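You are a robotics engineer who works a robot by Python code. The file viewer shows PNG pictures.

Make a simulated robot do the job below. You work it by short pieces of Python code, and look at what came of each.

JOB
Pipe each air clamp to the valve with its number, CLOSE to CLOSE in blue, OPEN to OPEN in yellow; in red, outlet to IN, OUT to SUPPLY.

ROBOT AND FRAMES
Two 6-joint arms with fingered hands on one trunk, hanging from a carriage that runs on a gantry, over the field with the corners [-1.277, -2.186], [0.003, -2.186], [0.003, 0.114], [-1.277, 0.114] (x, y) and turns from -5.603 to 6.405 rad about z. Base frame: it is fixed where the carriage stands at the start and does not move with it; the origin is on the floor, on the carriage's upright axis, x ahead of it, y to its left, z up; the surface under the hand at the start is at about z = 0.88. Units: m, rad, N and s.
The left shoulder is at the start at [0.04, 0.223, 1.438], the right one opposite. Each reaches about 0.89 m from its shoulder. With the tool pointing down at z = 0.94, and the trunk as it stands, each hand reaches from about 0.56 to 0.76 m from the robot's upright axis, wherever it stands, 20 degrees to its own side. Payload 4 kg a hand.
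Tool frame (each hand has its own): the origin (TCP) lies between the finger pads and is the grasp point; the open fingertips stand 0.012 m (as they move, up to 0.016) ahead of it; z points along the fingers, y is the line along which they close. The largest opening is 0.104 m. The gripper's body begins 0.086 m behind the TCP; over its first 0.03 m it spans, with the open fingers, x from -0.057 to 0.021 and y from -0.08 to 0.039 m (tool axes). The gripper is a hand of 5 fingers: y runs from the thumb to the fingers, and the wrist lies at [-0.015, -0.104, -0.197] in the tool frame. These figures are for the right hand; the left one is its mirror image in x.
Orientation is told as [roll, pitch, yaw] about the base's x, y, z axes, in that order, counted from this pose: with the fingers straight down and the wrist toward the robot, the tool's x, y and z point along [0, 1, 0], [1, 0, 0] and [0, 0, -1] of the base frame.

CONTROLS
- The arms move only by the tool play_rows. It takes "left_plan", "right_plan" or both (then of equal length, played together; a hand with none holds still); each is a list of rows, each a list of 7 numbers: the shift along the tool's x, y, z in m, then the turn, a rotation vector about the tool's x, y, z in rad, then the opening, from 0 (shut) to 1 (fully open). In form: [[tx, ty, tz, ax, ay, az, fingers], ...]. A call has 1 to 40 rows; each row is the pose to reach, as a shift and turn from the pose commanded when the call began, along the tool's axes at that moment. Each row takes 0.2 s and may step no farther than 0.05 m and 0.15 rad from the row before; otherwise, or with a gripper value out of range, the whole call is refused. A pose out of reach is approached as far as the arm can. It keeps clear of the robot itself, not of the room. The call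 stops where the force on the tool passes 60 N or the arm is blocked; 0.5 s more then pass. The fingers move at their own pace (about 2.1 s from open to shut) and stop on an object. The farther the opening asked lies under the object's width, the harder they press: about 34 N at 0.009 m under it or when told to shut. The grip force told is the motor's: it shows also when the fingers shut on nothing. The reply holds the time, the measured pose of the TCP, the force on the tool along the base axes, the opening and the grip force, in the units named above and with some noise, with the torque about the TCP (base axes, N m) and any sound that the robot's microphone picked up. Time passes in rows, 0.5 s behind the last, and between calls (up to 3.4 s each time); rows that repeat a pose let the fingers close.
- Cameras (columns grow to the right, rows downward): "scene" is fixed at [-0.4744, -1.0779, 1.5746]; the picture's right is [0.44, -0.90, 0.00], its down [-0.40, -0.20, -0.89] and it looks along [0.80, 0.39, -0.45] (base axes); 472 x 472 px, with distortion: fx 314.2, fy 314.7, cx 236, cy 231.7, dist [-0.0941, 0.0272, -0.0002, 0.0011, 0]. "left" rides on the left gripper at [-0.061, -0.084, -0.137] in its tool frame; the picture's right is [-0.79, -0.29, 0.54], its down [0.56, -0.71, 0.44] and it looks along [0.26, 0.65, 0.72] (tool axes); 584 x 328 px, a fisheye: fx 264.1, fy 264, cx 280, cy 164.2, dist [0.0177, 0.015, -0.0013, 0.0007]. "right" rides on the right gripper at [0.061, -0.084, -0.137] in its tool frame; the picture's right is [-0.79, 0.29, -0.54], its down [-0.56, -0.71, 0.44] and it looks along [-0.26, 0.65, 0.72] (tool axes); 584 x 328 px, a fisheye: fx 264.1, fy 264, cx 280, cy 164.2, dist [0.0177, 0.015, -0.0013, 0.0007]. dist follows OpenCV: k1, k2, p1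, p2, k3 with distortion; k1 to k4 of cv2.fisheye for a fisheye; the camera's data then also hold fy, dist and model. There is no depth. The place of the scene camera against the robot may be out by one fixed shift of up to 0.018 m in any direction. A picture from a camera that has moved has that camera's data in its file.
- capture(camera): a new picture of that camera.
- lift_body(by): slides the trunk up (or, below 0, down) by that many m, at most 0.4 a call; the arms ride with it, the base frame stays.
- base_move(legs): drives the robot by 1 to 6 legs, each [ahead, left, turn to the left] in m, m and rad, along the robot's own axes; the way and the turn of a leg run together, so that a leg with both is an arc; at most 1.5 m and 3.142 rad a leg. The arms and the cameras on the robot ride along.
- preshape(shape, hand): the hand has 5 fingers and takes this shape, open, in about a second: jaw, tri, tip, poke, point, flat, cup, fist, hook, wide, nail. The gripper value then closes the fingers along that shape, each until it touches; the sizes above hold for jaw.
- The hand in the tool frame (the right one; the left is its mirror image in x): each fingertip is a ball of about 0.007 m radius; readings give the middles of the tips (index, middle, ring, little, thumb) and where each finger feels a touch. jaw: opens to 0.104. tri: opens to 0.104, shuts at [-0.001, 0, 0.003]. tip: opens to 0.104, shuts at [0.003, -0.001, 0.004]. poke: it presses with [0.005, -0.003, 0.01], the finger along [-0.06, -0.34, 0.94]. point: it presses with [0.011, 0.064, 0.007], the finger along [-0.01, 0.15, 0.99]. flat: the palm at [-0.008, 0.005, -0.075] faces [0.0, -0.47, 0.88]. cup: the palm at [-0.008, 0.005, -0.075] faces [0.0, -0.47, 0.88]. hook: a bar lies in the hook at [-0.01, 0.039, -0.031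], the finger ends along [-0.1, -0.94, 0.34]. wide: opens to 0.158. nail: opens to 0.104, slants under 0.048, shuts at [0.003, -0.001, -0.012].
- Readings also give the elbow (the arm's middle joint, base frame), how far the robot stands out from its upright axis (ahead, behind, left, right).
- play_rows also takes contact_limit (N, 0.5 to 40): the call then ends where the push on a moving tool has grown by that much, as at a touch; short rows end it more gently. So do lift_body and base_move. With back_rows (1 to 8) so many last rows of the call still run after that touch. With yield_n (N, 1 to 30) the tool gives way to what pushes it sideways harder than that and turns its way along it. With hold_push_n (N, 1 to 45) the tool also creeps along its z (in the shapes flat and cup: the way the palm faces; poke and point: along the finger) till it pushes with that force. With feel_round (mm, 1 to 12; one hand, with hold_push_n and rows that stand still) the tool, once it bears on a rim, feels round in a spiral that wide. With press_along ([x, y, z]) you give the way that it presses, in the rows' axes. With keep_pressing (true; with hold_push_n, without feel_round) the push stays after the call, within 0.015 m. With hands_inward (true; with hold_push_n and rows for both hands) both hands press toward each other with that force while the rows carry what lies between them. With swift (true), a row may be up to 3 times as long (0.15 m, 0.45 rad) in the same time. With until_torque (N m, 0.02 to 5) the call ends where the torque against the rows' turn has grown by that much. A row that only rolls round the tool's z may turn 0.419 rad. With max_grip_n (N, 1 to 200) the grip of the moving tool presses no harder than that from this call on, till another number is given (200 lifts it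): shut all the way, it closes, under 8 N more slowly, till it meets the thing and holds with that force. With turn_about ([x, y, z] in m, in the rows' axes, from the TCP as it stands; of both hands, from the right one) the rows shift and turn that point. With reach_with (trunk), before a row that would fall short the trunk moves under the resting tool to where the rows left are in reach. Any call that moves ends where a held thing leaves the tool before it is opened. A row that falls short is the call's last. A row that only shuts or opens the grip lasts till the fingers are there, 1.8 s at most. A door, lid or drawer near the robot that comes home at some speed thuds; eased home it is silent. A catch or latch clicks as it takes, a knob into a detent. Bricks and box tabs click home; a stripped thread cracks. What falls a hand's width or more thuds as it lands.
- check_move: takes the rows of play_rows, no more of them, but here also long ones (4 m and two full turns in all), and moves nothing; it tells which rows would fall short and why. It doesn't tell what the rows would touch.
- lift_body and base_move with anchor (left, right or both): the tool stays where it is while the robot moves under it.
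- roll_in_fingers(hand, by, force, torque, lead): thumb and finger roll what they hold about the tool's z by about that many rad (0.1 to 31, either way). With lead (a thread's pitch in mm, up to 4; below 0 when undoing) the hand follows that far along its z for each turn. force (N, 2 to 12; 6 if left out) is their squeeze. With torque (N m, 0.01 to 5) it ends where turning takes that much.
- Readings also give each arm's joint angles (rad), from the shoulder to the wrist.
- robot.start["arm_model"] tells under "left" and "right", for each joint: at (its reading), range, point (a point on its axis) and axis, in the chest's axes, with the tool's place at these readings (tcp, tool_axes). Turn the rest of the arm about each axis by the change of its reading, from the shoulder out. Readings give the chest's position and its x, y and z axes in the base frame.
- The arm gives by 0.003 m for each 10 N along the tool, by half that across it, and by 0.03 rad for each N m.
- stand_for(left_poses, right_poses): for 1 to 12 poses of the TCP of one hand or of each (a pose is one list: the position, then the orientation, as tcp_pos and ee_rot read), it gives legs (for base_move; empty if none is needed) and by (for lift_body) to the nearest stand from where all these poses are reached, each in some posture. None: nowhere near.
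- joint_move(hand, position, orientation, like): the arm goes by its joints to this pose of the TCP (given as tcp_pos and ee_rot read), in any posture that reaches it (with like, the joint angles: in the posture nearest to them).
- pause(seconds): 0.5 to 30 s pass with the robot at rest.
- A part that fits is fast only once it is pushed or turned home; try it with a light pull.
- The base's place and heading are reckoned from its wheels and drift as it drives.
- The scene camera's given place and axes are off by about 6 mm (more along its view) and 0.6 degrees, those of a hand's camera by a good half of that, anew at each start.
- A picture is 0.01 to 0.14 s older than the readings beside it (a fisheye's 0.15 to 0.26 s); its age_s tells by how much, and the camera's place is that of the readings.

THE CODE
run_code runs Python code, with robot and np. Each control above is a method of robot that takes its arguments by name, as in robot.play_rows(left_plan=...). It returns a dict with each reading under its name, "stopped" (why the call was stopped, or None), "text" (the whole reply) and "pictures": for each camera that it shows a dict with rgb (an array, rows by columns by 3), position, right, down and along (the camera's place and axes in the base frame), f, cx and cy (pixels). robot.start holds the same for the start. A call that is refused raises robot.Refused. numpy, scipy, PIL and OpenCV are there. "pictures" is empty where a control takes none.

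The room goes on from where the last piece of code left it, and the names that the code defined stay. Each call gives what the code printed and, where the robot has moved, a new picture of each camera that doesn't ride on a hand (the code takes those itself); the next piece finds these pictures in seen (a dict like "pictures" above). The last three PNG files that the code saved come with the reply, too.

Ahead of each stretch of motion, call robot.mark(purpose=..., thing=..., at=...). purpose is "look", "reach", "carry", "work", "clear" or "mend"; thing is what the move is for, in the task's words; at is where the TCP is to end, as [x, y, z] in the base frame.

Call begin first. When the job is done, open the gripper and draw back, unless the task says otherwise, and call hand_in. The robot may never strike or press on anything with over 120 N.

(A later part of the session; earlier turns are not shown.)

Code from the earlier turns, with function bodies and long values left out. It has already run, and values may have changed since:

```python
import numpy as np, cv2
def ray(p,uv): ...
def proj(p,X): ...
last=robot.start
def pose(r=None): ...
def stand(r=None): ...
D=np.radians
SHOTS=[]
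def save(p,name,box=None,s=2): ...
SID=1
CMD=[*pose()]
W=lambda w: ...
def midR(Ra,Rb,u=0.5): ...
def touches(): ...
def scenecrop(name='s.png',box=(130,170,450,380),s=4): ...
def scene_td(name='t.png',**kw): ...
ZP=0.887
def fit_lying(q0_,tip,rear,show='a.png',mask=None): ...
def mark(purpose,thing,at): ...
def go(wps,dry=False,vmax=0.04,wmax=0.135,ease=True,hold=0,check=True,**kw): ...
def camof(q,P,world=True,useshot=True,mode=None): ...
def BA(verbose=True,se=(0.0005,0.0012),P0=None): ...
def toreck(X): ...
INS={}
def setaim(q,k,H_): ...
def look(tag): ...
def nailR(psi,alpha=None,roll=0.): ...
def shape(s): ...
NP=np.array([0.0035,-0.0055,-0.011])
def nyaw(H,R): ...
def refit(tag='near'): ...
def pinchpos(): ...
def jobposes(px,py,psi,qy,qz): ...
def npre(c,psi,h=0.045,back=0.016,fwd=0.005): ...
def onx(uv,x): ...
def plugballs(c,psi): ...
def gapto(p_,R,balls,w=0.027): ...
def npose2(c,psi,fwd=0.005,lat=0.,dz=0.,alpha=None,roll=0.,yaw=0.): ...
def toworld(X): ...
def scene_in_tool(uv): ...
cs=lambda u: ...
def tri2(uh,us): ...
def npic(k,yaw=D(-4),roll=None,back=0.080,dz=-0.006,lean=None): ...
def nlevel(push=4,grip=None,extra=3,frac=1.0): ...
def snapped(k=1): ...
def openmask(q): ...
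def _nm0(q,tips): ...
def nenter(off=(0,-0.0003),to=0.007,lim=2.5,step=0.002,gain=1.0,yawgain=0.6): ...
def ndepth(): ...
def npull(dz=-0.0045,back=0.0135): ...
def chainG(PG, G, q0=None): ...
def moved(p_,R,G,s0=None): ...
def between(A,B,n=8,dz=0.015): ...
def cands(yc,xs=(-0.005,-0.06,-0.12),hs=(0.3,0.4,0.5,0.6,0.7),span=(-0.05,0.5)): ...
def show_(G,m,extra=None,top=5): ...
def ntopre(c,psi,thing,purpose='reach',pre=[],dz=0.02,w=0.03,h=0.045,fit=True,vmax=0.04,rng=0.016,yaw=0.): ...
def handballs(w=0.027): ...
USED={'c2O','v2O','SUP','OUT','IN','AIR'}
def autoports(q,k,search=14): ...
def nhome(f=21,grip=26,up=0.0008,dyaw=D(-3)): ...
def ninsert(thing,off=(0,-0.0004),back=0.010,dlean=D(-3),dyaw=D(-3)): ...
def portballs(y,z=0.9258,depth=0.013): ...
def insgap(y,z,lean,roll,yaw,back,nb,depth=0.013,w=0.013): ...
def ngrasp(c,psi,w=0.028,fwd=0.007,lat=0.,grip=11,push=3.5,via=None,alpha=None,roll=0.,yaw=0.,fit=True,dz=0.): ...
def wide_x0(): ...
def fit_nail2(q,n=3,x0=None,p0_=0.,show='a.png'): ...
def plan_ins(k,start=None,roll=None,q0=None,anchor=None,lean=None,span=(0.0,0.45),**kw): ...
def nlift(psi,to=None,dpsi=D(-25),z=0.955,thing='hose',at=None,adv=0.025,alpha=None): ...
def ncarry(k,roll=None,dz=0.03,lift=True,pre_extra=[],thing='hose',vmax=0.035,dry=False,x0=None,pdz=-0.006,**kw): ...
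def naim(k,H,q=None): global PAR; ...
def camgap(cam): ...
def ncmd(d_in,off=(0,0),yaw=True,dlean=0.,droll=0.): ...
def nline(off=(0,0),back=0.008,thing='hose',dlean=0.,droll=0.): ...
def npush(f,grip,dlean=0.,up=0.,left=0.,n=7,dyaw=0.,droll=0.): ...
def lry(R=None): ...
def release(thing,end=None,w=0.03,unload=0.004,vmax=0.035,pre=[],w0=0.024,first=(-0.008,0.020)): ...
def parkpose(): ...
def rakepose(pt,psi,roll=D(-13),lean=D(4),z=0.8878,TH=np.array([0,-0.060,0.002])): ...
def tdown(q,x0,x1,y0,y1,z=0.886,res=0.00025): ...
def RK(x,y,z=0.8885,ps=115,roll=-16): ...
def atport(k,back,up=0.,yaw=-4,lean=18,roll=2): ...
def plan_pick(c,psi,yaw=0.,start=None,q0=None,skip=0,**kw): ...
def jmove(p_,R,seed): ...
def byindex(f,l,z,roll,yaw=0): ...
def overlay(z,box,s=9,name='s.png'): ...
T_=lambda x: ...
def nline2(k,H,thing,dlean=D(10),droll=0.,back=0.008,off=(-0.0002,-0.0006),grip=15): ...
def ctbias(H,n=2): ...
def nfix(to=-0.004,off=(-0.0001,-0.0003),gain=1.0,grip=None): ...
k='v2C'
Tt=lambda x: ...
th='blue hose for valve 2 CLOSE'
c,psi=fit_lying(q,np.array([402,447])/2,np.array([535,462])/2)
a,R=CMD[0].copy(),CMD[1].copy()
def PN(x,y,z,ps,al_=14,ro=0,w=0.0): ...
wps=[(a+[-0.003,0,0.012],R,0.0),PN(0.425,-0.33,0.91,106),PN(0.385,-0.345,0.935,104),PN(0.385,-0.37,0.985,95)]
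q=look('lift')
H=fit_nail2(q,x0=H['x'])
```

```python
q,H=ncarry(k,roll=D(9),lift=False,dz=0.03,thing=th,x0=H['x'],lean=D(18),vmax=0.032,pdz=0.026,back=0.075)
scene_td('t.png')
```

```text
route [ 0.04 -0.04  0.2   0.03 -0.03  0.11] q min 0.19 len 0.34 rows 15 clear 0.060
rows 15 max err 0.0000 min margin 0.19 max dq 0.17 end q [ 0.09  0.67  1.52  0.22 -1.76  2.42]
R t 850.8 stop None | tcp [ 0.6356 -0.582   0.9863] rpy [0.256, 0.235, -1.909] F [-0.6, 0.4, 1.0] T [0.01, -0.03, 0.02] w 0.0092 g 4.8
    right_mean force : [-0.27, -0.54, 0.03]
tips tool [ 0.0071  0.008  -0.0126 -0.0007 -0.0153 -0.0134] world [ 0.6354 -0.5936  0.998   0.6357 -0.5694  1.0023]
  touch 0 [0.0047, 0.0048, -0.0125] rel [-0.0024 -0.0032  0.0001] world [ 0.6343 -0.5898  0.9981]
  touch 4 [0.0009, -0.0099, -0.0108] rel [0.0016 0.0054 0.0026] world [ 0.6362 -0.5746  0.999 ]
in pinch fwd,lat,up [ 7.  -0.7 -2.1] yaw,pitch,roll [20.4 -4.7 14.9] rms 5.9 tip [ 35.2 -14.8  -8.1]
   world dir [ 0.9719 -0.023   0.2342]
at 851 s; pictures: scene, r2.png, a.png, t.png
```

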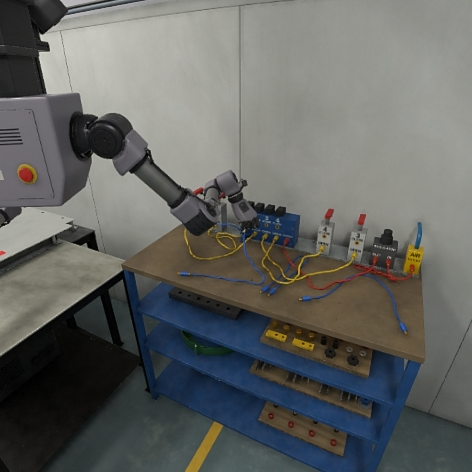

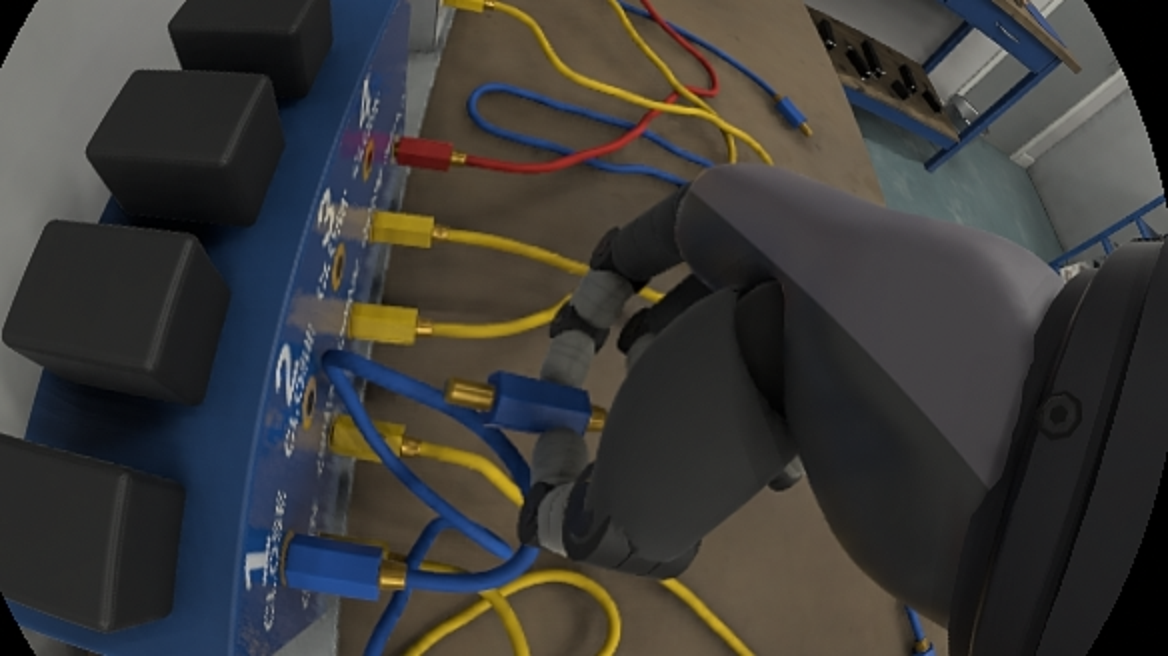

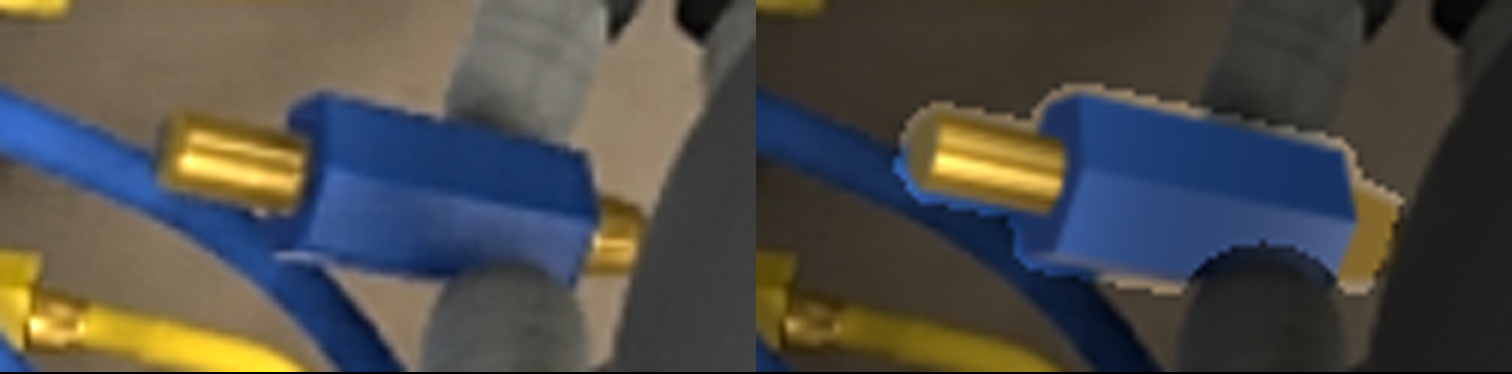

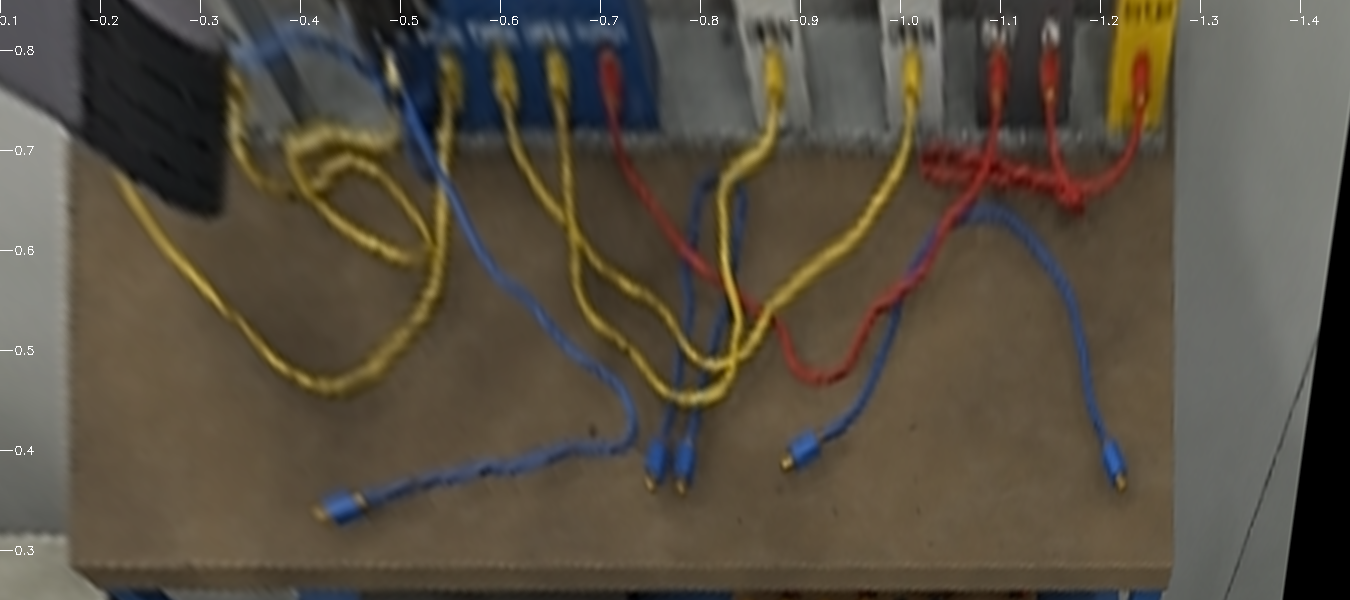

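```python
q=look(k); H=fit_nail2(q,x0=H['x'])
F=autoports(q,k); PAR=BA(verbose=False,se=(0.001,0.002)); o=setaim(q,k,H)
print('   world yaw,pitch',np.round(np.degrees(nyaw(H,pose()[1])),1),'e',np.round(PAR['e%d'%q['id']]*1000,1),'stand',np.round(PAR['s%d'%SID]*1000,1))
```

```text
in pinch fwd,lat,up [ 6.9 -0.8 -2.3] yaw,pitch,roll [20.4 -4.9 14.8] rms 5.4 tip [ 35.1 -14.6  -7.8]
   v2C [154.5 200.8] shift [-0.9 -2.1] score 10.6
   v3C [168.9 133.2] shift [-0.6 -2. ] score 10.9
   v4C [184.1  79.5] shift [ 0. -2.] score 10.4
   tip - port (in, left, up) mm [-43.6  -2.1  29.7]
   world yaw,pitch [-1.3 13.4] e [-0.  -0.  -0.8  0.6  0.1  0. ] stand [-0.3 -1.1  0.6]
at 851 s; pictures: a.png, b.png
```

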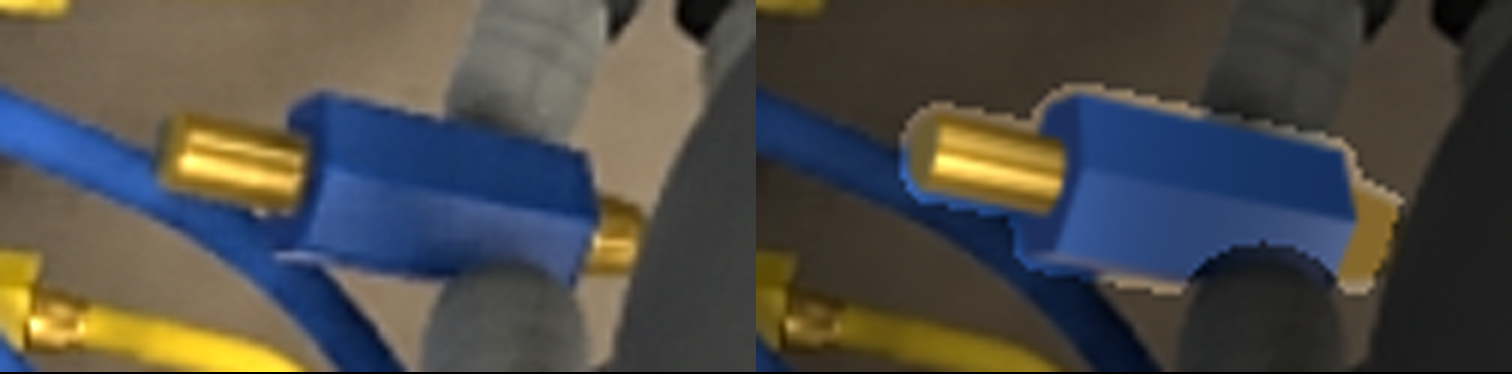

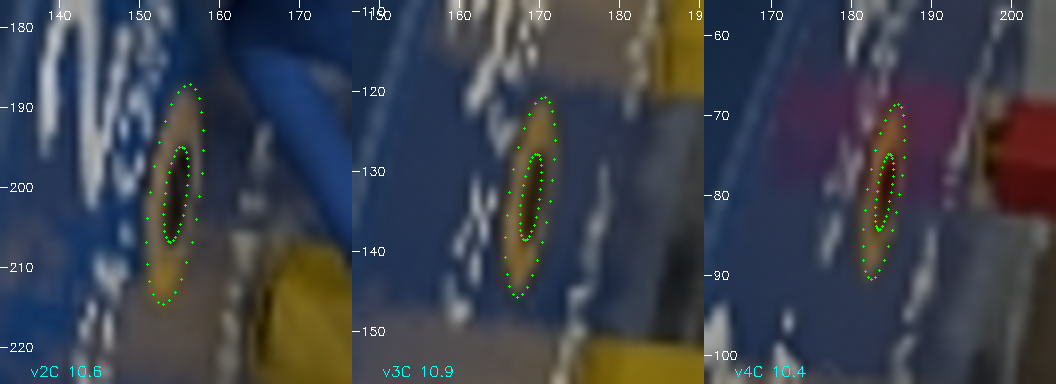

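```python
qa=camof(SHOTS[226],PAR); qb=camof(SHOTS[231],PAR)
A_=np.array([(440,455),(500,535),(600,600),(700,612),(800,570),(850,470),(845,370),(800,260),(765,190),(735,180),(705,200),(650,320),(590,470),(565,600),(555,800),(545,925)])/8-0.5+[180,50]
B_=np.array([(410,578),(470,583),(515,570),(535,545),(535,510),(520,475),(490,435),(440,400),(380,375),(335,357),(345,390),(380,450),(430,500),(490,545),(520,560)])/2-0.25
u=np.linspace(0,len(B_)-1,400); Bd=np.c_[np.interp(u,np.arange(len(B_)),B_[:,0]),np.interp(u,np.arange(len(B_)),B_[:,1])]
for p_ in A_:
    d=ray(qa,p_); ts=np.linspace(0.12,0.36,500); X=qa['position']+ts[:,None]*d; uv=proj(qb,X); Dm=np.linalg.norm(uv[:,None]-Bd[None],axis=2); dm=Dm.min(1)
    loc=[i for i in range(1,499) if dm[i]<dm[i-1] and dm[i]<=dm[i+1] and dm[i]<2.5]
    print(np.round(p_,1),[(np.round(X[i],3).tolist(),round(u[Dm[i].argmin()],1)) for i in loc[:3]])
```

```text
[234.5 106.4] []
[242.  116.4] [([0.663, -0.53, 0.974], np.float64(0.6))]
[254.5 124.5] [([0.647, -0.534, 0.978], np.float64(1.6)), ([0.659, -0.548, 0.958], np.float64(12.5)), ([0.66, -0.549, 0.957], np.float64(12.5))]
[267. 126.] [([0.639, -0.541, 0.983], np.float64(2.7))]
[279.5 120.8] [([0.64, -0.557, 0.983], np.float64(4.3)), ([0.659, -0.588, 0.947], np.float64(6.5)), ([0.66, -0.589, 0.946], np.float64(6.5))]
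[285.8 108.2] [([0.645, -0.564, 0.994], np.float64(5.1)), ([0.645, -0.565, 0.993], np.float64(5.1)), ([0.646, -0.566, 0.992], np.float64(5.2))]
[285.1  95.8] [([0.645, -0.554, 1.014], np.float64(4.2)), ([0.663, -0.58, 0.988], np.float64(6.6)), ([0.664, -0.581, 0.988], np.float64(6.6))]
[279.5  82. ] [([0.649, -0.542, 1.031], np.float64(2.7)), ([0.685, -0.589, 0.986], np.float64(7.8))]
[275.1  73.2] [([0.654, -0.538, 1.037], np.float64(1.9)), ([0.659, -0.544, 1.032], np.float64(12.9)), ([0.659, -0.545, 1.031], np.float64(12.8))]
[271.4  72. ] [([0.657, -0.537, 1.036], np.float64(1.5)), ([0.669, -0.551, 1.022], np.float64(12.1)), ([0.67, -0.552, 1.022], np.float64(12.0))]
[267.6  74.5] [([0.659, -0.535, 1.032], np.float64(1.3)), ([0.681, -0.561, 1.007], np.float64(11.3)), ([0.681, -0.562, 1.006], np.float64(11.2))]
[260.8  89.5] [([0.658, -0.534, 1.015], np.float64(1.2)), ([0.686, -0.567, 0.979], np.float64(11.1)), ([0.687, -0.567, 0.978], np.float64(11.1))]
[253.2 108.2] [([0.656, -0.532, 0.993], np.float64(1.2)), ([0.689, -0.571, 0.943], np.float64(11.1)), ([0.69, -0.572, 0.942], np.float64(11.1))]
[250.1 124.5] [([0.651, -0.532, 0.975], np.float64(1.4)), ([0.672, -0.557, 0.938], np.float64(12.0)), ([0.672, -0.558, 0.937], np.float64(11.9))]
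[248.9 149.5] [([0.64, -0.533, 0.946], np.float64(1.8)), ([0.647, -0.542, 0.93], np.float64(12.9)), ([0.647, -0.543, 0.929], np.float64(12.9))]
[247.6 165.1] [([0.632, -0.533, 0.924], np.float64(2.1)), ([0.637, -0.539, 0.913], np.float64(13.4)), ([0.637, -0.54, 0.912], np.float64(13.4))]
at 851 s; pictures: none, as the robot has not moved
```

```python
nb=[portballs(-0.5315,0.9755),portballs(-0.581),portballs(-0.631)]
for roll in (6,9,12,15):
  for depth,yaw,lean in ((-0.011,-4,14),(0.003,-4,14),(0.013,-14,11)):
    o=insgap(-0.581,0.9755-(0.004 if depth<0.01 else 0),lean,roll,yaw,0.0141+0.007,nb,depth=depth); print(roll,depth,np.round(np.array(o[0])*1000,1),'face %.1f'%(o[1]*1000),'cam %.3f'%camgap(o[2]))
```

```text
6 -0.011 [ 6.3 38.4 35.9] face 31.0 cam 0.070
6 0.003 [ 2.  34.3 31.3] face 17.0 cam 0.068
6 0.013 [ 5.1 37.  34.8] face 1.1 cam 0.069
9 -0.011 [ 7.6 37.8 34.1] face 31.0 cam 0.072
9 0.003 [ 3.3 33.4 29.5] face 17.0 cam 0.070
9 0.013 [ 6.5 36.  32.9] face 1.3 cam 0.072
12 -0.011 [ 8.9 36.9 32.4] face 31.1 cam 0.075
12 0.003 [ 4.7 32.4 27.8] face 17.1 cam 0.072
12 0.013 [ 7.9 35.1 31.2] face 1.5 cam 0.073
15 -0.011 [10.4 36.  30.7] face 31.1 cam 0.076
15 0.003 [ 6.2 31.5 26.1] face 17.1 cam 0.073
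15 0.013 [ 9.5 34.1 29.4] face 1.7 cam 0.075
at 851 s; pictures: none, as the robot has not moved
```

```python
pc,Rc=ncmd(-0.011,(0,-0.0004),dlean=D(-4),droll=D(3)); nn=INS['n']; mark('work',th,pc+nn*0.024)
go([(pc-nn*0.008+[0,0,0.026],midR(CMD[1],Rc,0.7),0.0),(pc-nn*0.001+[0,0,0.014],Rc,0.0),(pc,Rc,0.0)],vmax=0.016,hold=2,check=False); touches()
q,H=refit(); ctbias(H,1)
```

```text
R t 852.3 stop None | tcp [ 0.6662 -0.5813  0.9591] rpy [0.172, 0.256, -1.9] F [-1.3, 0.5, 0.9] T [-0.02, -0.02, 0.02] w 0.0093 g 4.8
    right_mean force : [-0.2, 0.32, 0.96]
tips tool [ 0.0071  0.008  -0.0126 -0.0007 -0.0151 -0.0131] world [ 0.6672 -0.5935  0.9703  0.6671 -0.5696  0.9753]
  touch 0 [0.0053, 0.005, -0.0142] rel [-0.0018 -0.003  -0.0016] world [ 0.6661 -0.5903  0.9722]
  touch 4 [0.001, -0.0095, -0.0114] rel [0.0017 0.0056 0.0017] world [ 0.6673 -0.575   0.9725]
in pinch fwd,lat,up [ 6.9 -0.6 -2. ] yaw,pitch,roll [19.6 -4.5 14.9] sd [0.2 0.3] rms 5.5 tip [ 35.2 -14.4  -8.2]
   world yaw,pitch [-1.   9.7]
   tip - port (in, left, up) mm [-10.9  -0.3   1.4]
   contact mid - axis: left -0.66, tool z -1.87 mm
at 852 s; pictures: scene, r2.png, a.png
```

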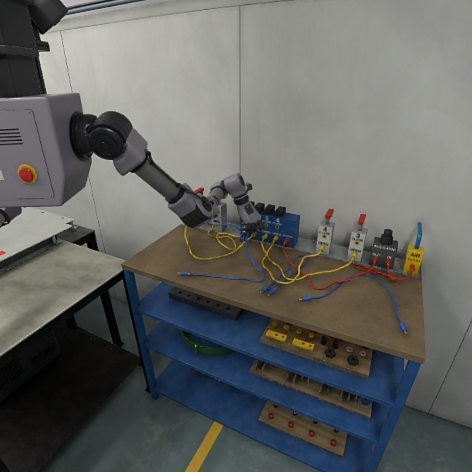

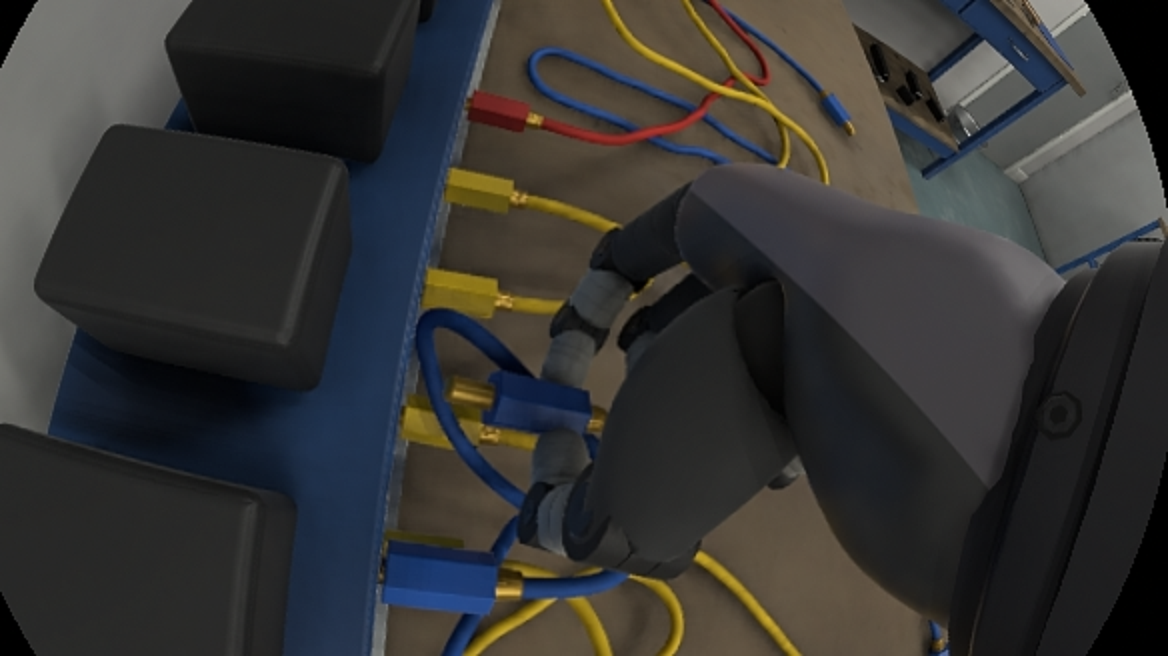

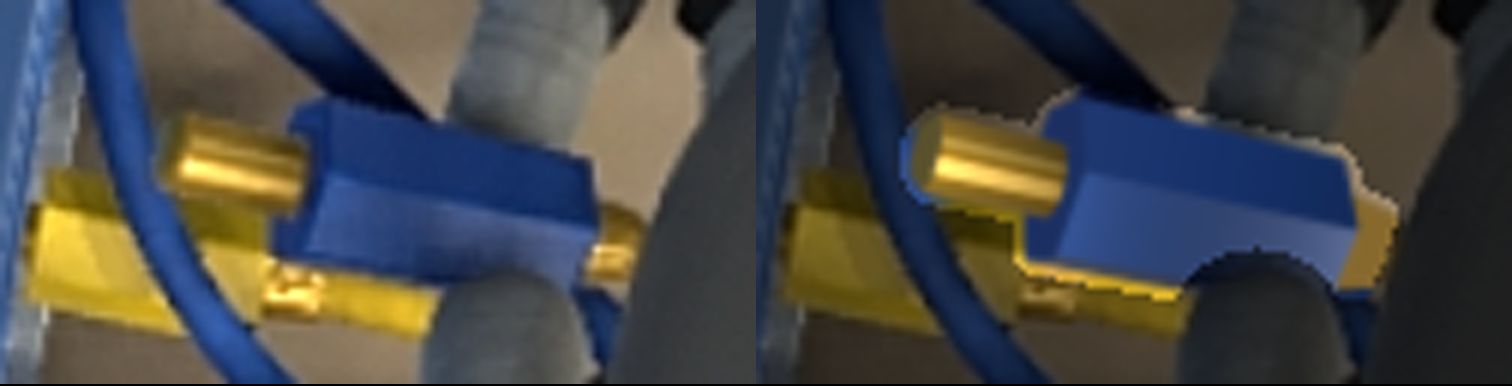

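```python
q,H=nfix(to=-0.0045,off=(0.0,-0.0003),gain=0.8)
```

```text
R t 853.2 stop None | tcp [ 0.6739 -0.5811  0.9581] rpy [0.173, 0.256, -1.889] F [-1.1, 0.8, 1.1] T [0.0, -0.04, -0.01] w 0.0094 g 4.8
    right_mean force : [-1.19, 0.63, 0.87]
in pinch fwd,lat,up [ 7.4 -0.2 -1.6] yaw,pitch,roll [19.7 -4.3 13.3] sd [0.2 0.3] rms 5.7 tip [ 35.5 -14.7  -8.8]
   world yaw,pitch [-0.2  9.9]
   tip - port (in, left, up) mm [-4.7 -0.6  0.2]
   contact mid - axis: left -0.76, tool z -0.95 mm
at 853 s; pictures: scene, a.png, s.png
```

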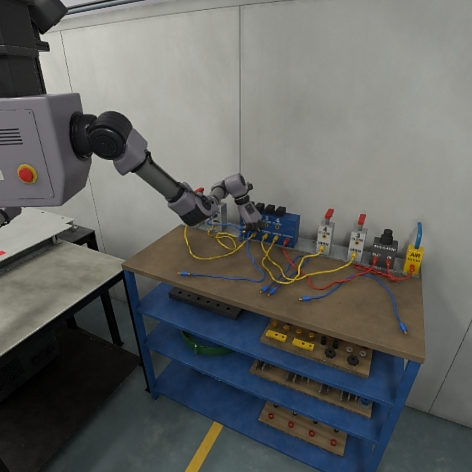

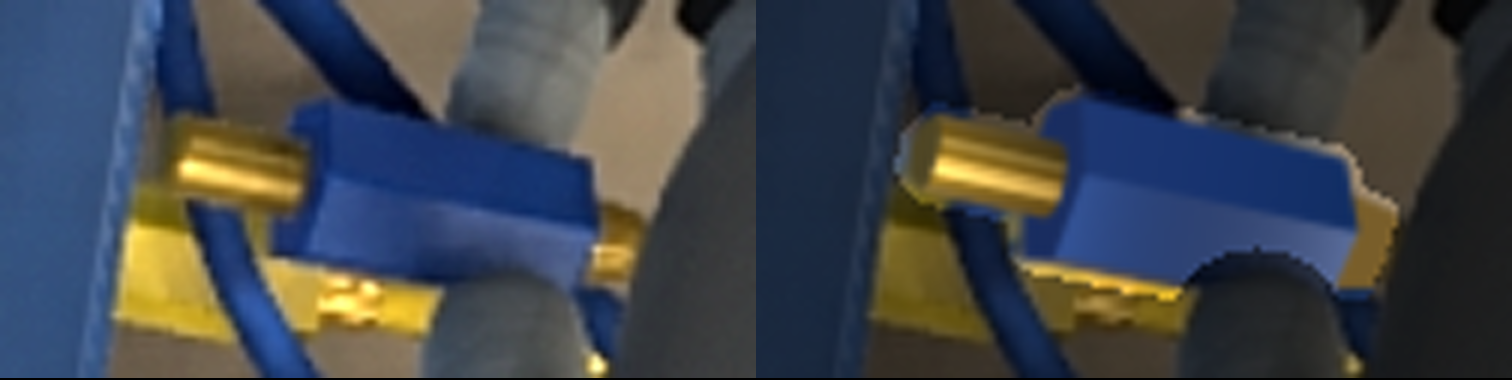

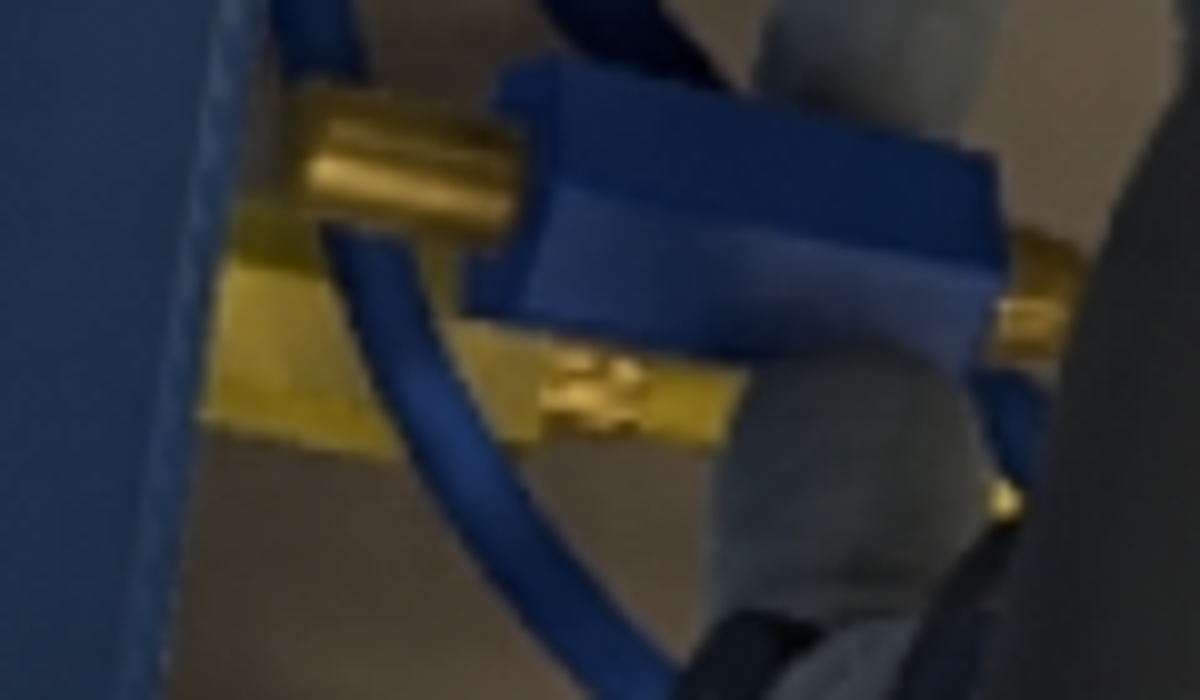

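```python
o=nenter(off=(-0.0001,-0.0004),to=0.007,lim=2.5,step=0.0016,gain=0.8); pinchpos(); ndepth(); touches()
```

```text
R t 855.2 stop stopped in row 7 (right hand): the force on the tool changed by as much as was asked; the commanded pose now lies on the row's line, as far along as the tool got | tcp [ 0.6795 -0.5797  0.9557] rpy [0.175, 0.258, -1.881] F [-1.7, -0.8, 1.4] T [0.01, 0.01, -0.02] w 0.0092 g 7.6
    stopped in row 7 (right hand) : the force on the tool changed by as much as was asked; the commanded pose now lies on the row's line, as far along as the tool got
   tip - port (in, left, up) mm [ 2.7 -0.8 -0.4]
   pinch - port: by TCP [-35.6  -1.1  -6.9] by joints [-32.1  -0.9  -4.6] tips x [ 6.2 -0.8]
   depth ~2.2 mm at 1.7 N
tips tool [ 0.0062  0.0089 -0.0131 -0.0008 -0.0153 -0.0136] world [ 0.6794 -0.5925  0.9669  0.68   -0.5679  0.9724]
  touch 0 [0.0058, 0.0046, -0.0144] rel [-0.0004 -0.0043 -0.0013] world [ 0.68   -0.5886  0.9692]
  touch 4 [0.001, -0.0107, -0.012] rel [0.0018 0.0046 0.0016] world [ 0.6807 -0.5724  0.97  ]
at 855 s; pictures: scene
```

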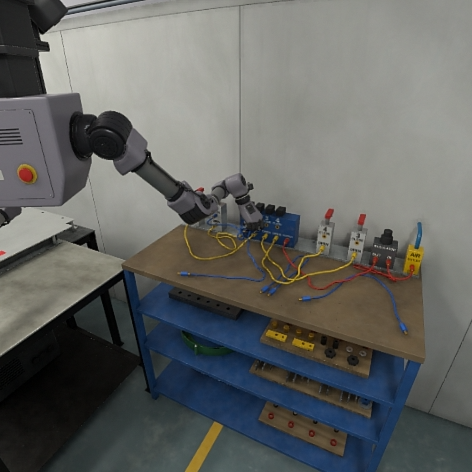

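```python
nlevel(push=5.5); ndepth(); q=look('near'); save(q,'s.png',(195,160,335,260),8); x0=INS['H']['x']
```

```text
rise 6.2 side 1.1
R t 856.8 stop None | tcp [ 0.6813 -0.5813  0.9614] rpy [0.171, 0.256, -1.885] F [-4.9, -1.0, -1.0] T [0.0, -0.01, 0.0] w 0.0084 g 11.1
    right_mean force : [-3.16, -0.82, -0.73]
   pinch - port: by TCP [-34.   -3.6  -2. ] by joints [-29.3  -2.   -0.1] tips x [ 7.1 -1.8]
   depth ~4.3 mm at 4.9 N
at 857 s; pictures: scene, s.png
```

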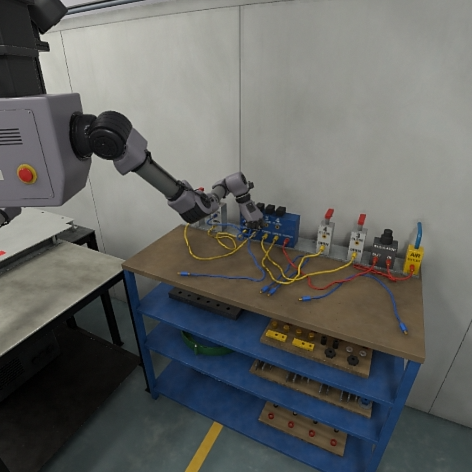

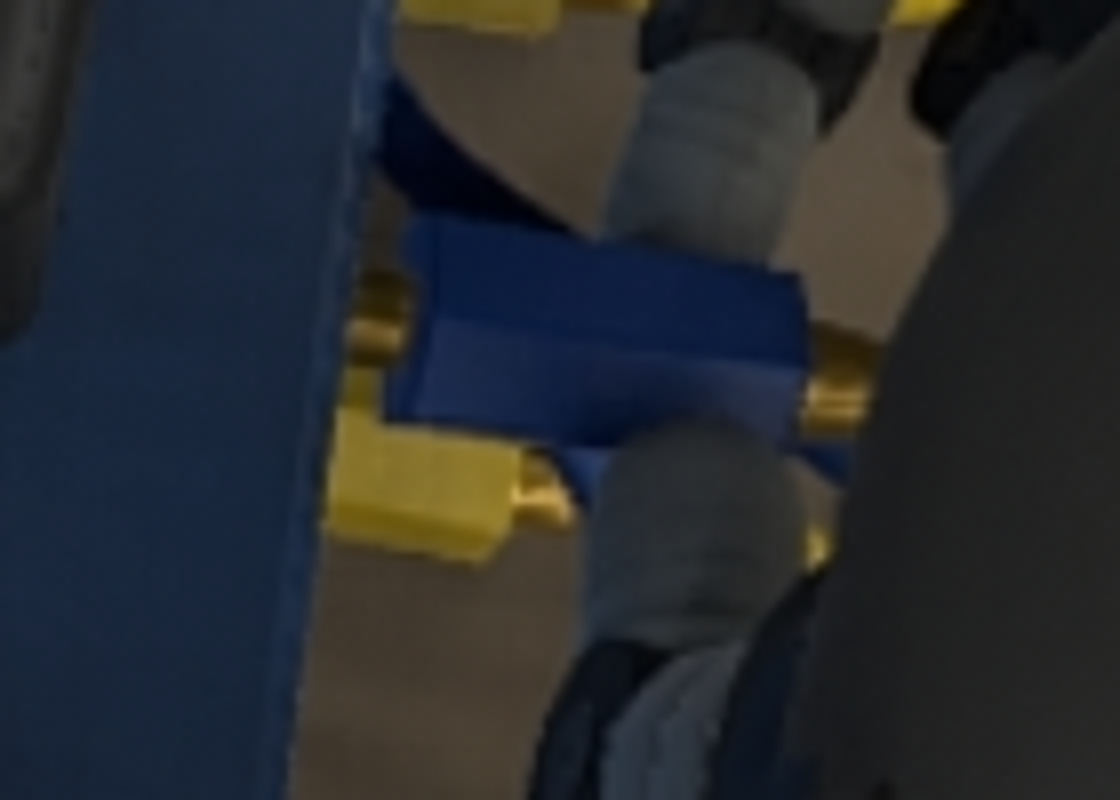

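```python
npush(12,16,dlean=D(-1),dyaw=D(-4),up=0.0006,left=0.0015,n=6); ndepth(); print(snapped(1),lry())
```

```text
R t 858.2 stop None | tcp [ 0.6878 -0.5797  0.9611] rpy [0.151, 0.252, -1.963] F [-8.1, -1.5, 0.0] T [0.02, -0.11, -0.09] w 0.0079 g 16.6
    right_mean force : [-7.19, -0.79, -0.95]
   pinch - port: by TCP [-28.   -2.   -2.1] by joints [-24.   -1.2   1.7] tips x [ 7.1 -3. ]
   depth ~9.0 mm at 8.1 N
False [-6.3 12.3 11.5]
at 858 s; pictures: scene
```

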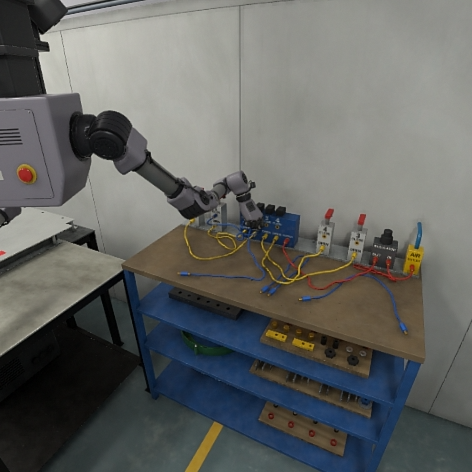

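```python
npush(22,26,dlean=D(-2),dyaw=D(-7),up=0.0003,left=0.0006,n=9); ndepth(); print(snapped(1),lry())
```

```text
R t 860.3 stop None | tcp [ 0.6933 -0.5808  0.9598] rpy [0.113, 0.239, -2.097] F [-21.1, 0.4, 2.5] T [0.02, -0.21, -0.11] w 0.0062 g 26.1
    right_mean force : [-17.45, -0.44, 1.32]
   pinch - port: by TCP [-24.9  -4.   -3.5] by joints [-17.8  -1.9   0.4] tips x [ 7.1 -6.8]
   depth ~12.6 mm at 21.1 N
False [-13.9  10.   11.4]
at 860 s; pictures: scene
```

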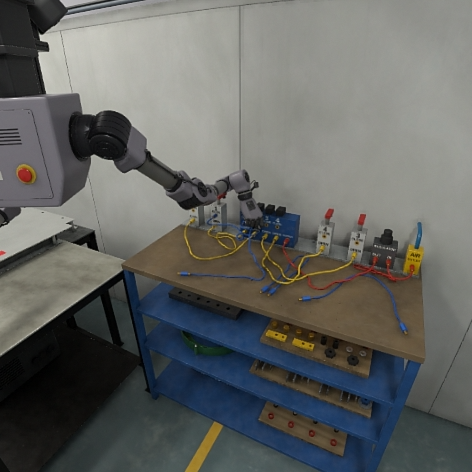

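```python
touches(); print(last['text'][:1500]); q=look('pushed'); save(q,'r2.png')
```

```text
tips tool [ 0.0071  0.0094 -0.0123 -0.0068 -0.0091 -0.0151] world [ 0.6921 -0.5942  0.9702  0.6887 -0.5718  0.9758]
  touch 0 [0.0049, 0.0066, -0.0128] rel [-0.0022 -0.0028 -0.0005] world [ 0.6915 -0.5908  0.9711]
  touch 4 [-0.0054, -0.006, -0.0134] rel [0.0014 0.0031 0.0017] world [ 0.6888 -0.5749  0.9736]
time: 860.3
left_tcp_pos: [0.0861, 0.3636, 1.173]
left_ee_rot: [-0.648, -0.694, 2.131]
left_ft_force: [0.5, 0.2, 0.5]
left_mean force: [0.31, -0.21, 0.11]
left_torque: [0.04, 0.04, -0.02]
left_width: 0.0298
left_grip_force: 0.1
left_shape: nail
left_fingertips: [[-0.0079, 0.021, -0.011], [0.0094, -0.0045, -0.0467], [0.0265, -0.0068, -0.0559], [0.0412, -0.0101, -0.062], [-0.0014, -0.0237, -0.0128]]
left_joint angles: [-0.365, 0.326, 0.0, 2.18, -1.103, -1.358, 1.815]
left_elbow: [-0.2067, 0.0394, 1.1188]
right_tcp_pos: [0.6933, -0.5808, 0.9598]
right_ee_rot: [0.113, 0.239, -2.097]
right_ft_force: [-21.1, 0.4, 2.5]
right_mean force: [-17.45, -0.44, 1.32]
right_torque: [0.02, -0.21, -0.11]
right_width: 0.0062
right_grip_force: 26.1
right_shape: nail
right_fingertips: [[0.0071, 0.0094, -0.0123], [-0.0106, -0.0032, -0.0592], [-0.0269, -0.0043, -0.0657], [-0.0427, -0.0067, -0.0706], [-0.0068, -0.0091, -0.0151]]
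right_touch: [[0.0049, 0.0066, -0.0128], -, -, -, [-0.0054, -0.006, -0.0134]]
right_joint angles: [0.576, 0.543, 0.0, 0.824, 0.07, -1.655, 2.272]
right_elbow: [0.3789, -0.4815, 1.2052]
right joints allow a turn about the tool's z of: [0.349, -2.269]
trunk travel left (down, up): [-0.611, 0.189]
robot x, y, heading: [-0.0048, -0.23, 0.484]
stands out: [0.548, 0.115, 0.51, 0.679]
chest position: [-0.0099, -0.2305, 1.4383]
chest axes: [[0.8852, 0.4652, -0.0023], [-0.4652, 0.8852, 0.0012], [0.0026, 0.0, 1.0]]
at 860 s; pictures: r2.png
```

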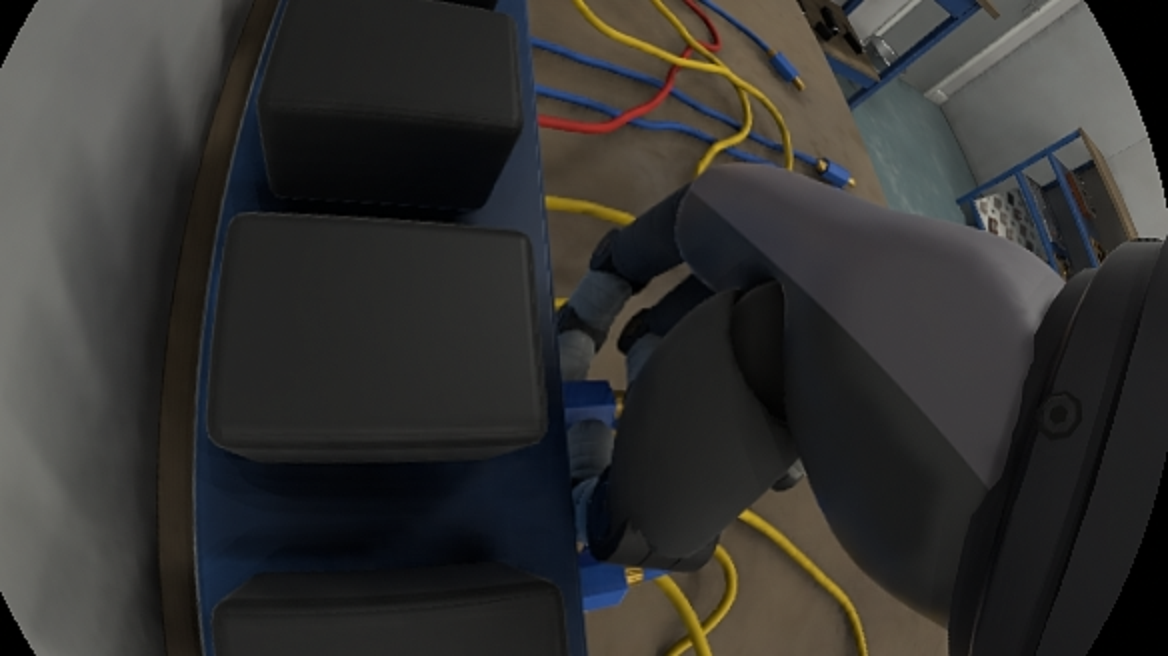

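```python
npush(25,30,dlean=D(-1),dyaw=D(-5),up=0.0015,left=0.0012,n=7); ndepth(); print(snapped(1),lry()); touches()
```

```text
R t 862.1 stop None | tcp [ 0.6984 -0.5799  0.9616] rpy [0.107, 0.232, -2.181] F [-25.4, -1.4, 2.0] T [0.05, -0.63, 0.05] w 0.0048 g 30.0
    right_mean force : [-22.95, -0.87, 2.02]
    heard : snap
   pinch - port: by TCP [-21.   -2.4  -1.3] by joints [-13.2  -1.3   2.1] tips x [ 7.1 -9.1]
   depth ~16.3 mm at 25.4 N
True [-18.7   9.6  11.1]
tips tool [ 0.0071  0.0094 -0.0123 -0.0091 -0.0086 -0.0161] world [ 0.6962 -0.5931  0.9721  0.6924 -0.5697  0.9782]
  touch 0 [0.005, 0.0063, -0.0131] rel [-0.0021 -0.0031 -0.0008] world [ 0.696  -0.5895  0.9733]
  touch 4 [-0.0057, -0.0045, -0.015] rel [0.0034 0.0041 0.0011] world [ 0.6931 -0.5748  0.9766]
at 862 s; pictures: scene
```

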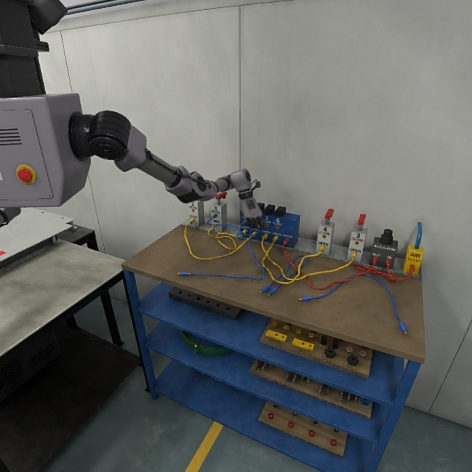

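```python
npull(dz=-0.0045,back=0.0145); ndepth(); print(lry())
```

```text
R t 863.2 stop None | tcp [ 0.6941 -0.579   0.962 ] rpy [0.11, 0.237, -2.18] F [8.7, -4.6, -0.2] T [0.03, 0.12, -0.04] w 0.0026 g 30.7
    right_mean force : [8.08, -4.13, -0.67]
   pinch - port: by TCP [-23.3  -1.   -2.1] by joints [-21.4  -0.6  -1.3] tips x [ 7.6 -7.1]
   depth ~15.0 mm at -8.7 N
[-18.7   9.8  11.3]
at 863 s; pictures: scene
```

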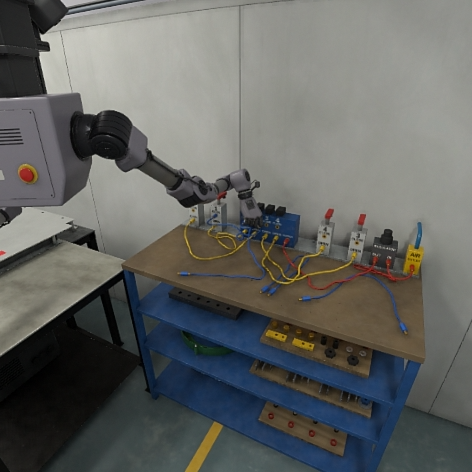

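```python
USED.add('v2C')
a,R=CMD[0].copy(),CMD[1].copy()
q=release(th,(np.array([0.515,-0.515,1.005]),nailR(D(55),D(12),0),W(0.03)),unload=0.005,w0=0.020,first=(-0.008,0.020),pre=[(a+[-0.05,0.008,0.048],nailR(D(-2),D(13),D(6)),W(0.03))])
scene_td('t.png')
```

```text
rows 15 max err 0.0000 min margin 0.11 max dq 0.23 end q [-0.54  0.82  2.16  0.06 -1.45  1.94]
R t 867.1 stop None | tcp [ 0.5256 -0.5129  1.009 ] rpy [0.205, 0.056, -0.884] F [0.3, -0.3, 0.3] T [0.01, 0.02, 0.0] w 0.0334 g 0.1
at 867 s; pictures: scene, r2.png, t.png
```

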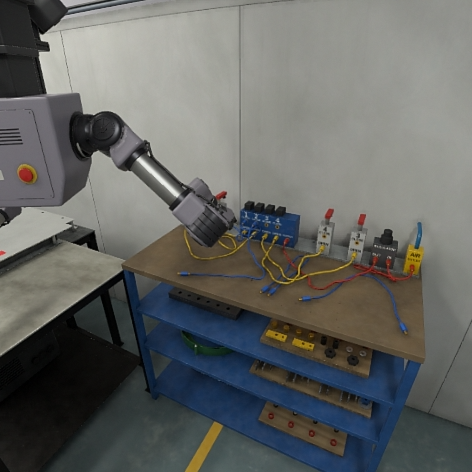

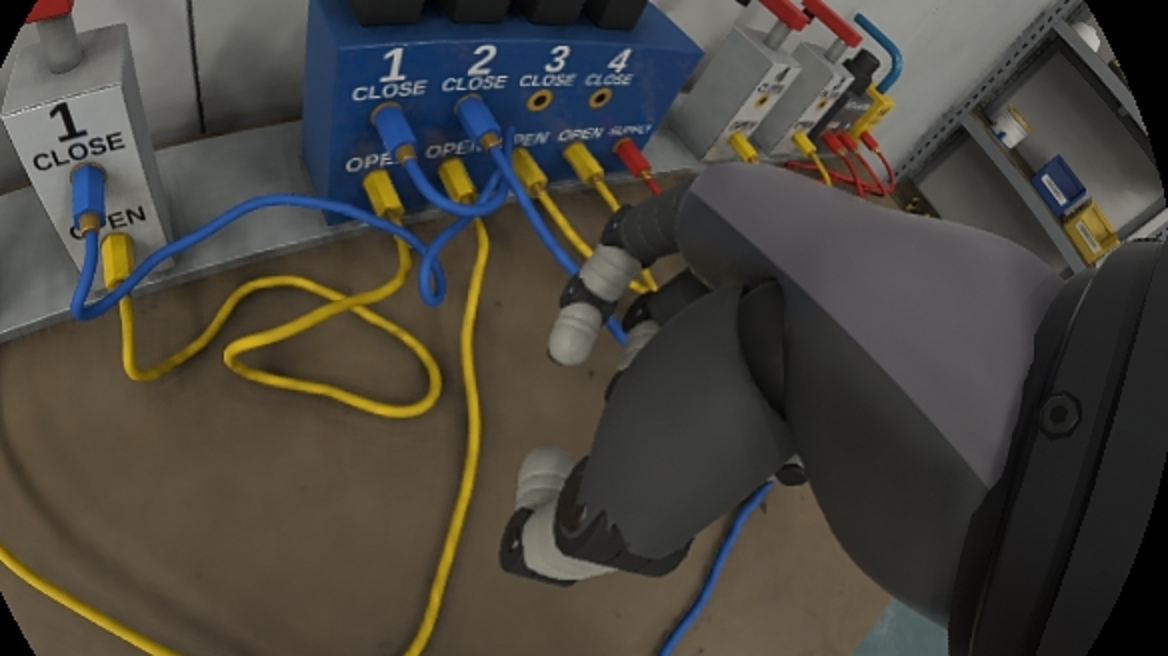

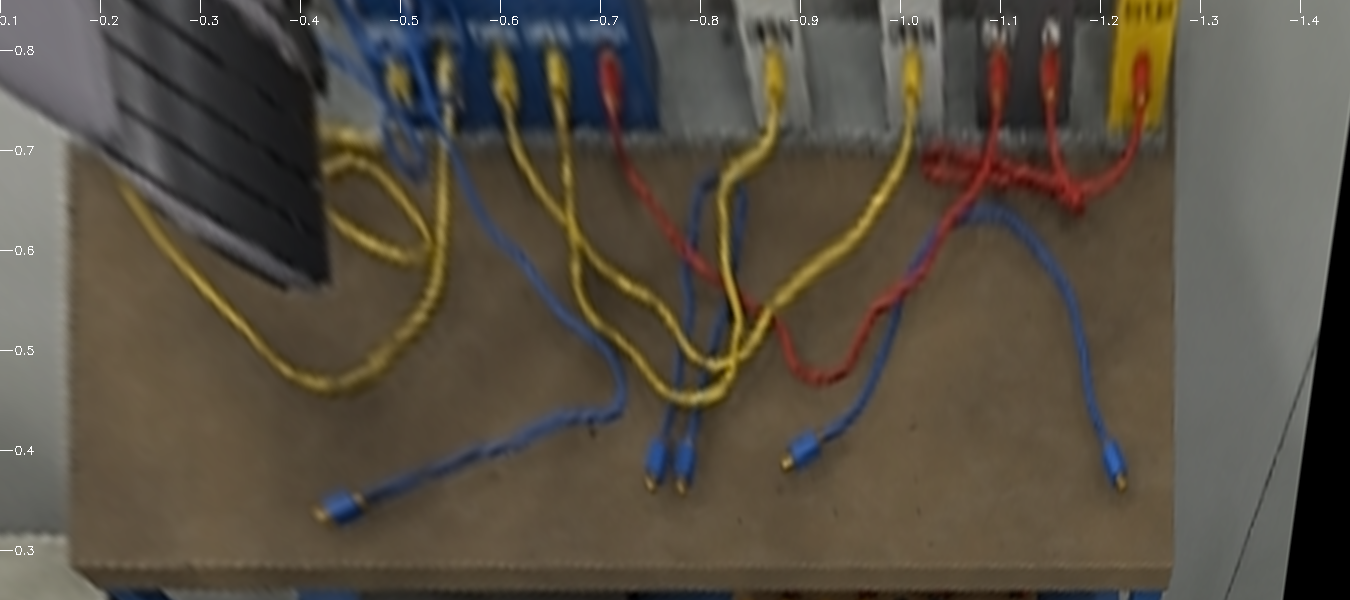

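```python
th='blue hose for clamp 2 CLOSE'; k='c2C'; psi=D(108); c=toreck([0.343,-0.447,ZP]); g=plan_pick(c,psi)
```

```text
[-0.005  -0.2861  0.484   1.438 ] q 0.20 sc 0.18
   [-0.005  -0.2511  0.4     1.438 ] q 0.19 sc 0.18
   [-0.06   -0.2861  0.484   1.438 ] q 0.20 sc 0.18
   [-0.06   -0.2861  0.5     1.438 ] q 0.20 sc 0.17
   [-0.005  -0.2861  0.5     1.438 ] q 0.19 sc 0.17
   here 0.10
at 867 s; pictures: none, as the robot has not moved
```

```python
G=np.array([(x,y,h,1.438) for x in (-0.008,-0.06,-0.11) for y in np.arange(-0.33,-0.05,0.025) for h in (0.2,0.3,0.4,0.484,0.6)])
Tt=lambda x:(np.tile(x[0],(len(G),1)),np.tile(x[1],(len(G),1,1)))
A=moved(*CMD,G); pre=npre(c,psi); gg=npose2(c,psi,0.008,alpha=D(15)); up=PN(0.40,-0.45,0.965,80)[:2]
m,Q=chainG([A]+between(A,pre)+[Tt(gg),Tt(up)],G,None)
s=stand(); d=np.hypot(G[:,0]-s[0],G[:,1]-s[1])+0.4*np.abs(G[:,2]-s[2])
I=np.argsort(-(m[1:].min(0)-0.3*d))[:8]
for i in I: print(G[i],np.round(m[:,i],2),A[0][i])
i=np.argmin(d); print(G[i],np.round(m[:,i],2))
```

```text
[-0.11  -0.28   0.2    1.438] [0.2  0.3  0.37 0.38 0.4  0.43 0.47 0.52 0.49 0.49 0.33] [ 0.3091 -0.6992  1.005 ]
[-0.11  -0.305  0.3    1.438] [0.2  0.28 0.36 0.37 0.39 0.41 0.44 0.48 0.52 0.51 0.37] [ 0.3489 -0.6803  1.005 ]
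[-0.06  -0.28   0.2    1.438] [0.2  0.28 0.34 0.34 0.35 0.36 0.38 0.41 0.45 0.46 0.28] [ 0.3591 -0.6992  1.005 ]
[-0.11  -0.255  0.2    1.438] [0.2  0.29 0.36 0.39 0.41 0.44 0.47 0.51 0.56 0.57 0.42] [ 0.3091 -0.6742  1.005 ]
[-0.11  -0.33   0.4    1.438] [0.2  0.27 0.34 0.36 0.37 0.39 0.41 0.45 0.49 0.53 0.41] [ 0.3841 -0.6576  1.005 ]
[-0.11  -0.33   0.3    1.438] [0.2  0.3  0.36 0.37 0.39 0.41 0.45 0.49 0.42 0.43 0.28] [ 0.3489 -0.7053  1.005 ]
[-0.06  -0.305  0.3    1.438] [0.2  0.27 0.33 0.33 0.33 0.34 0.36 0.38 0.42 0.47 0.3 ] [ 0.3989 -0.6803  1.005 ]
[-0.11  -0.28   0.3    1.438] [0.2  0.27 0.34 0.37 0.39 0.41 0.44 0.47 0.51 0.59 0.46] [ 0.3489 -0.6553  1.005 ]
[-0.008 -0.23   0.484  1.438] [0.2  0.15 0.12 0.1  0.11 0.15 0.2  0.19 0.17 0.28 0.29]
at 867 s; pictures: none, as the robot has not moved
```

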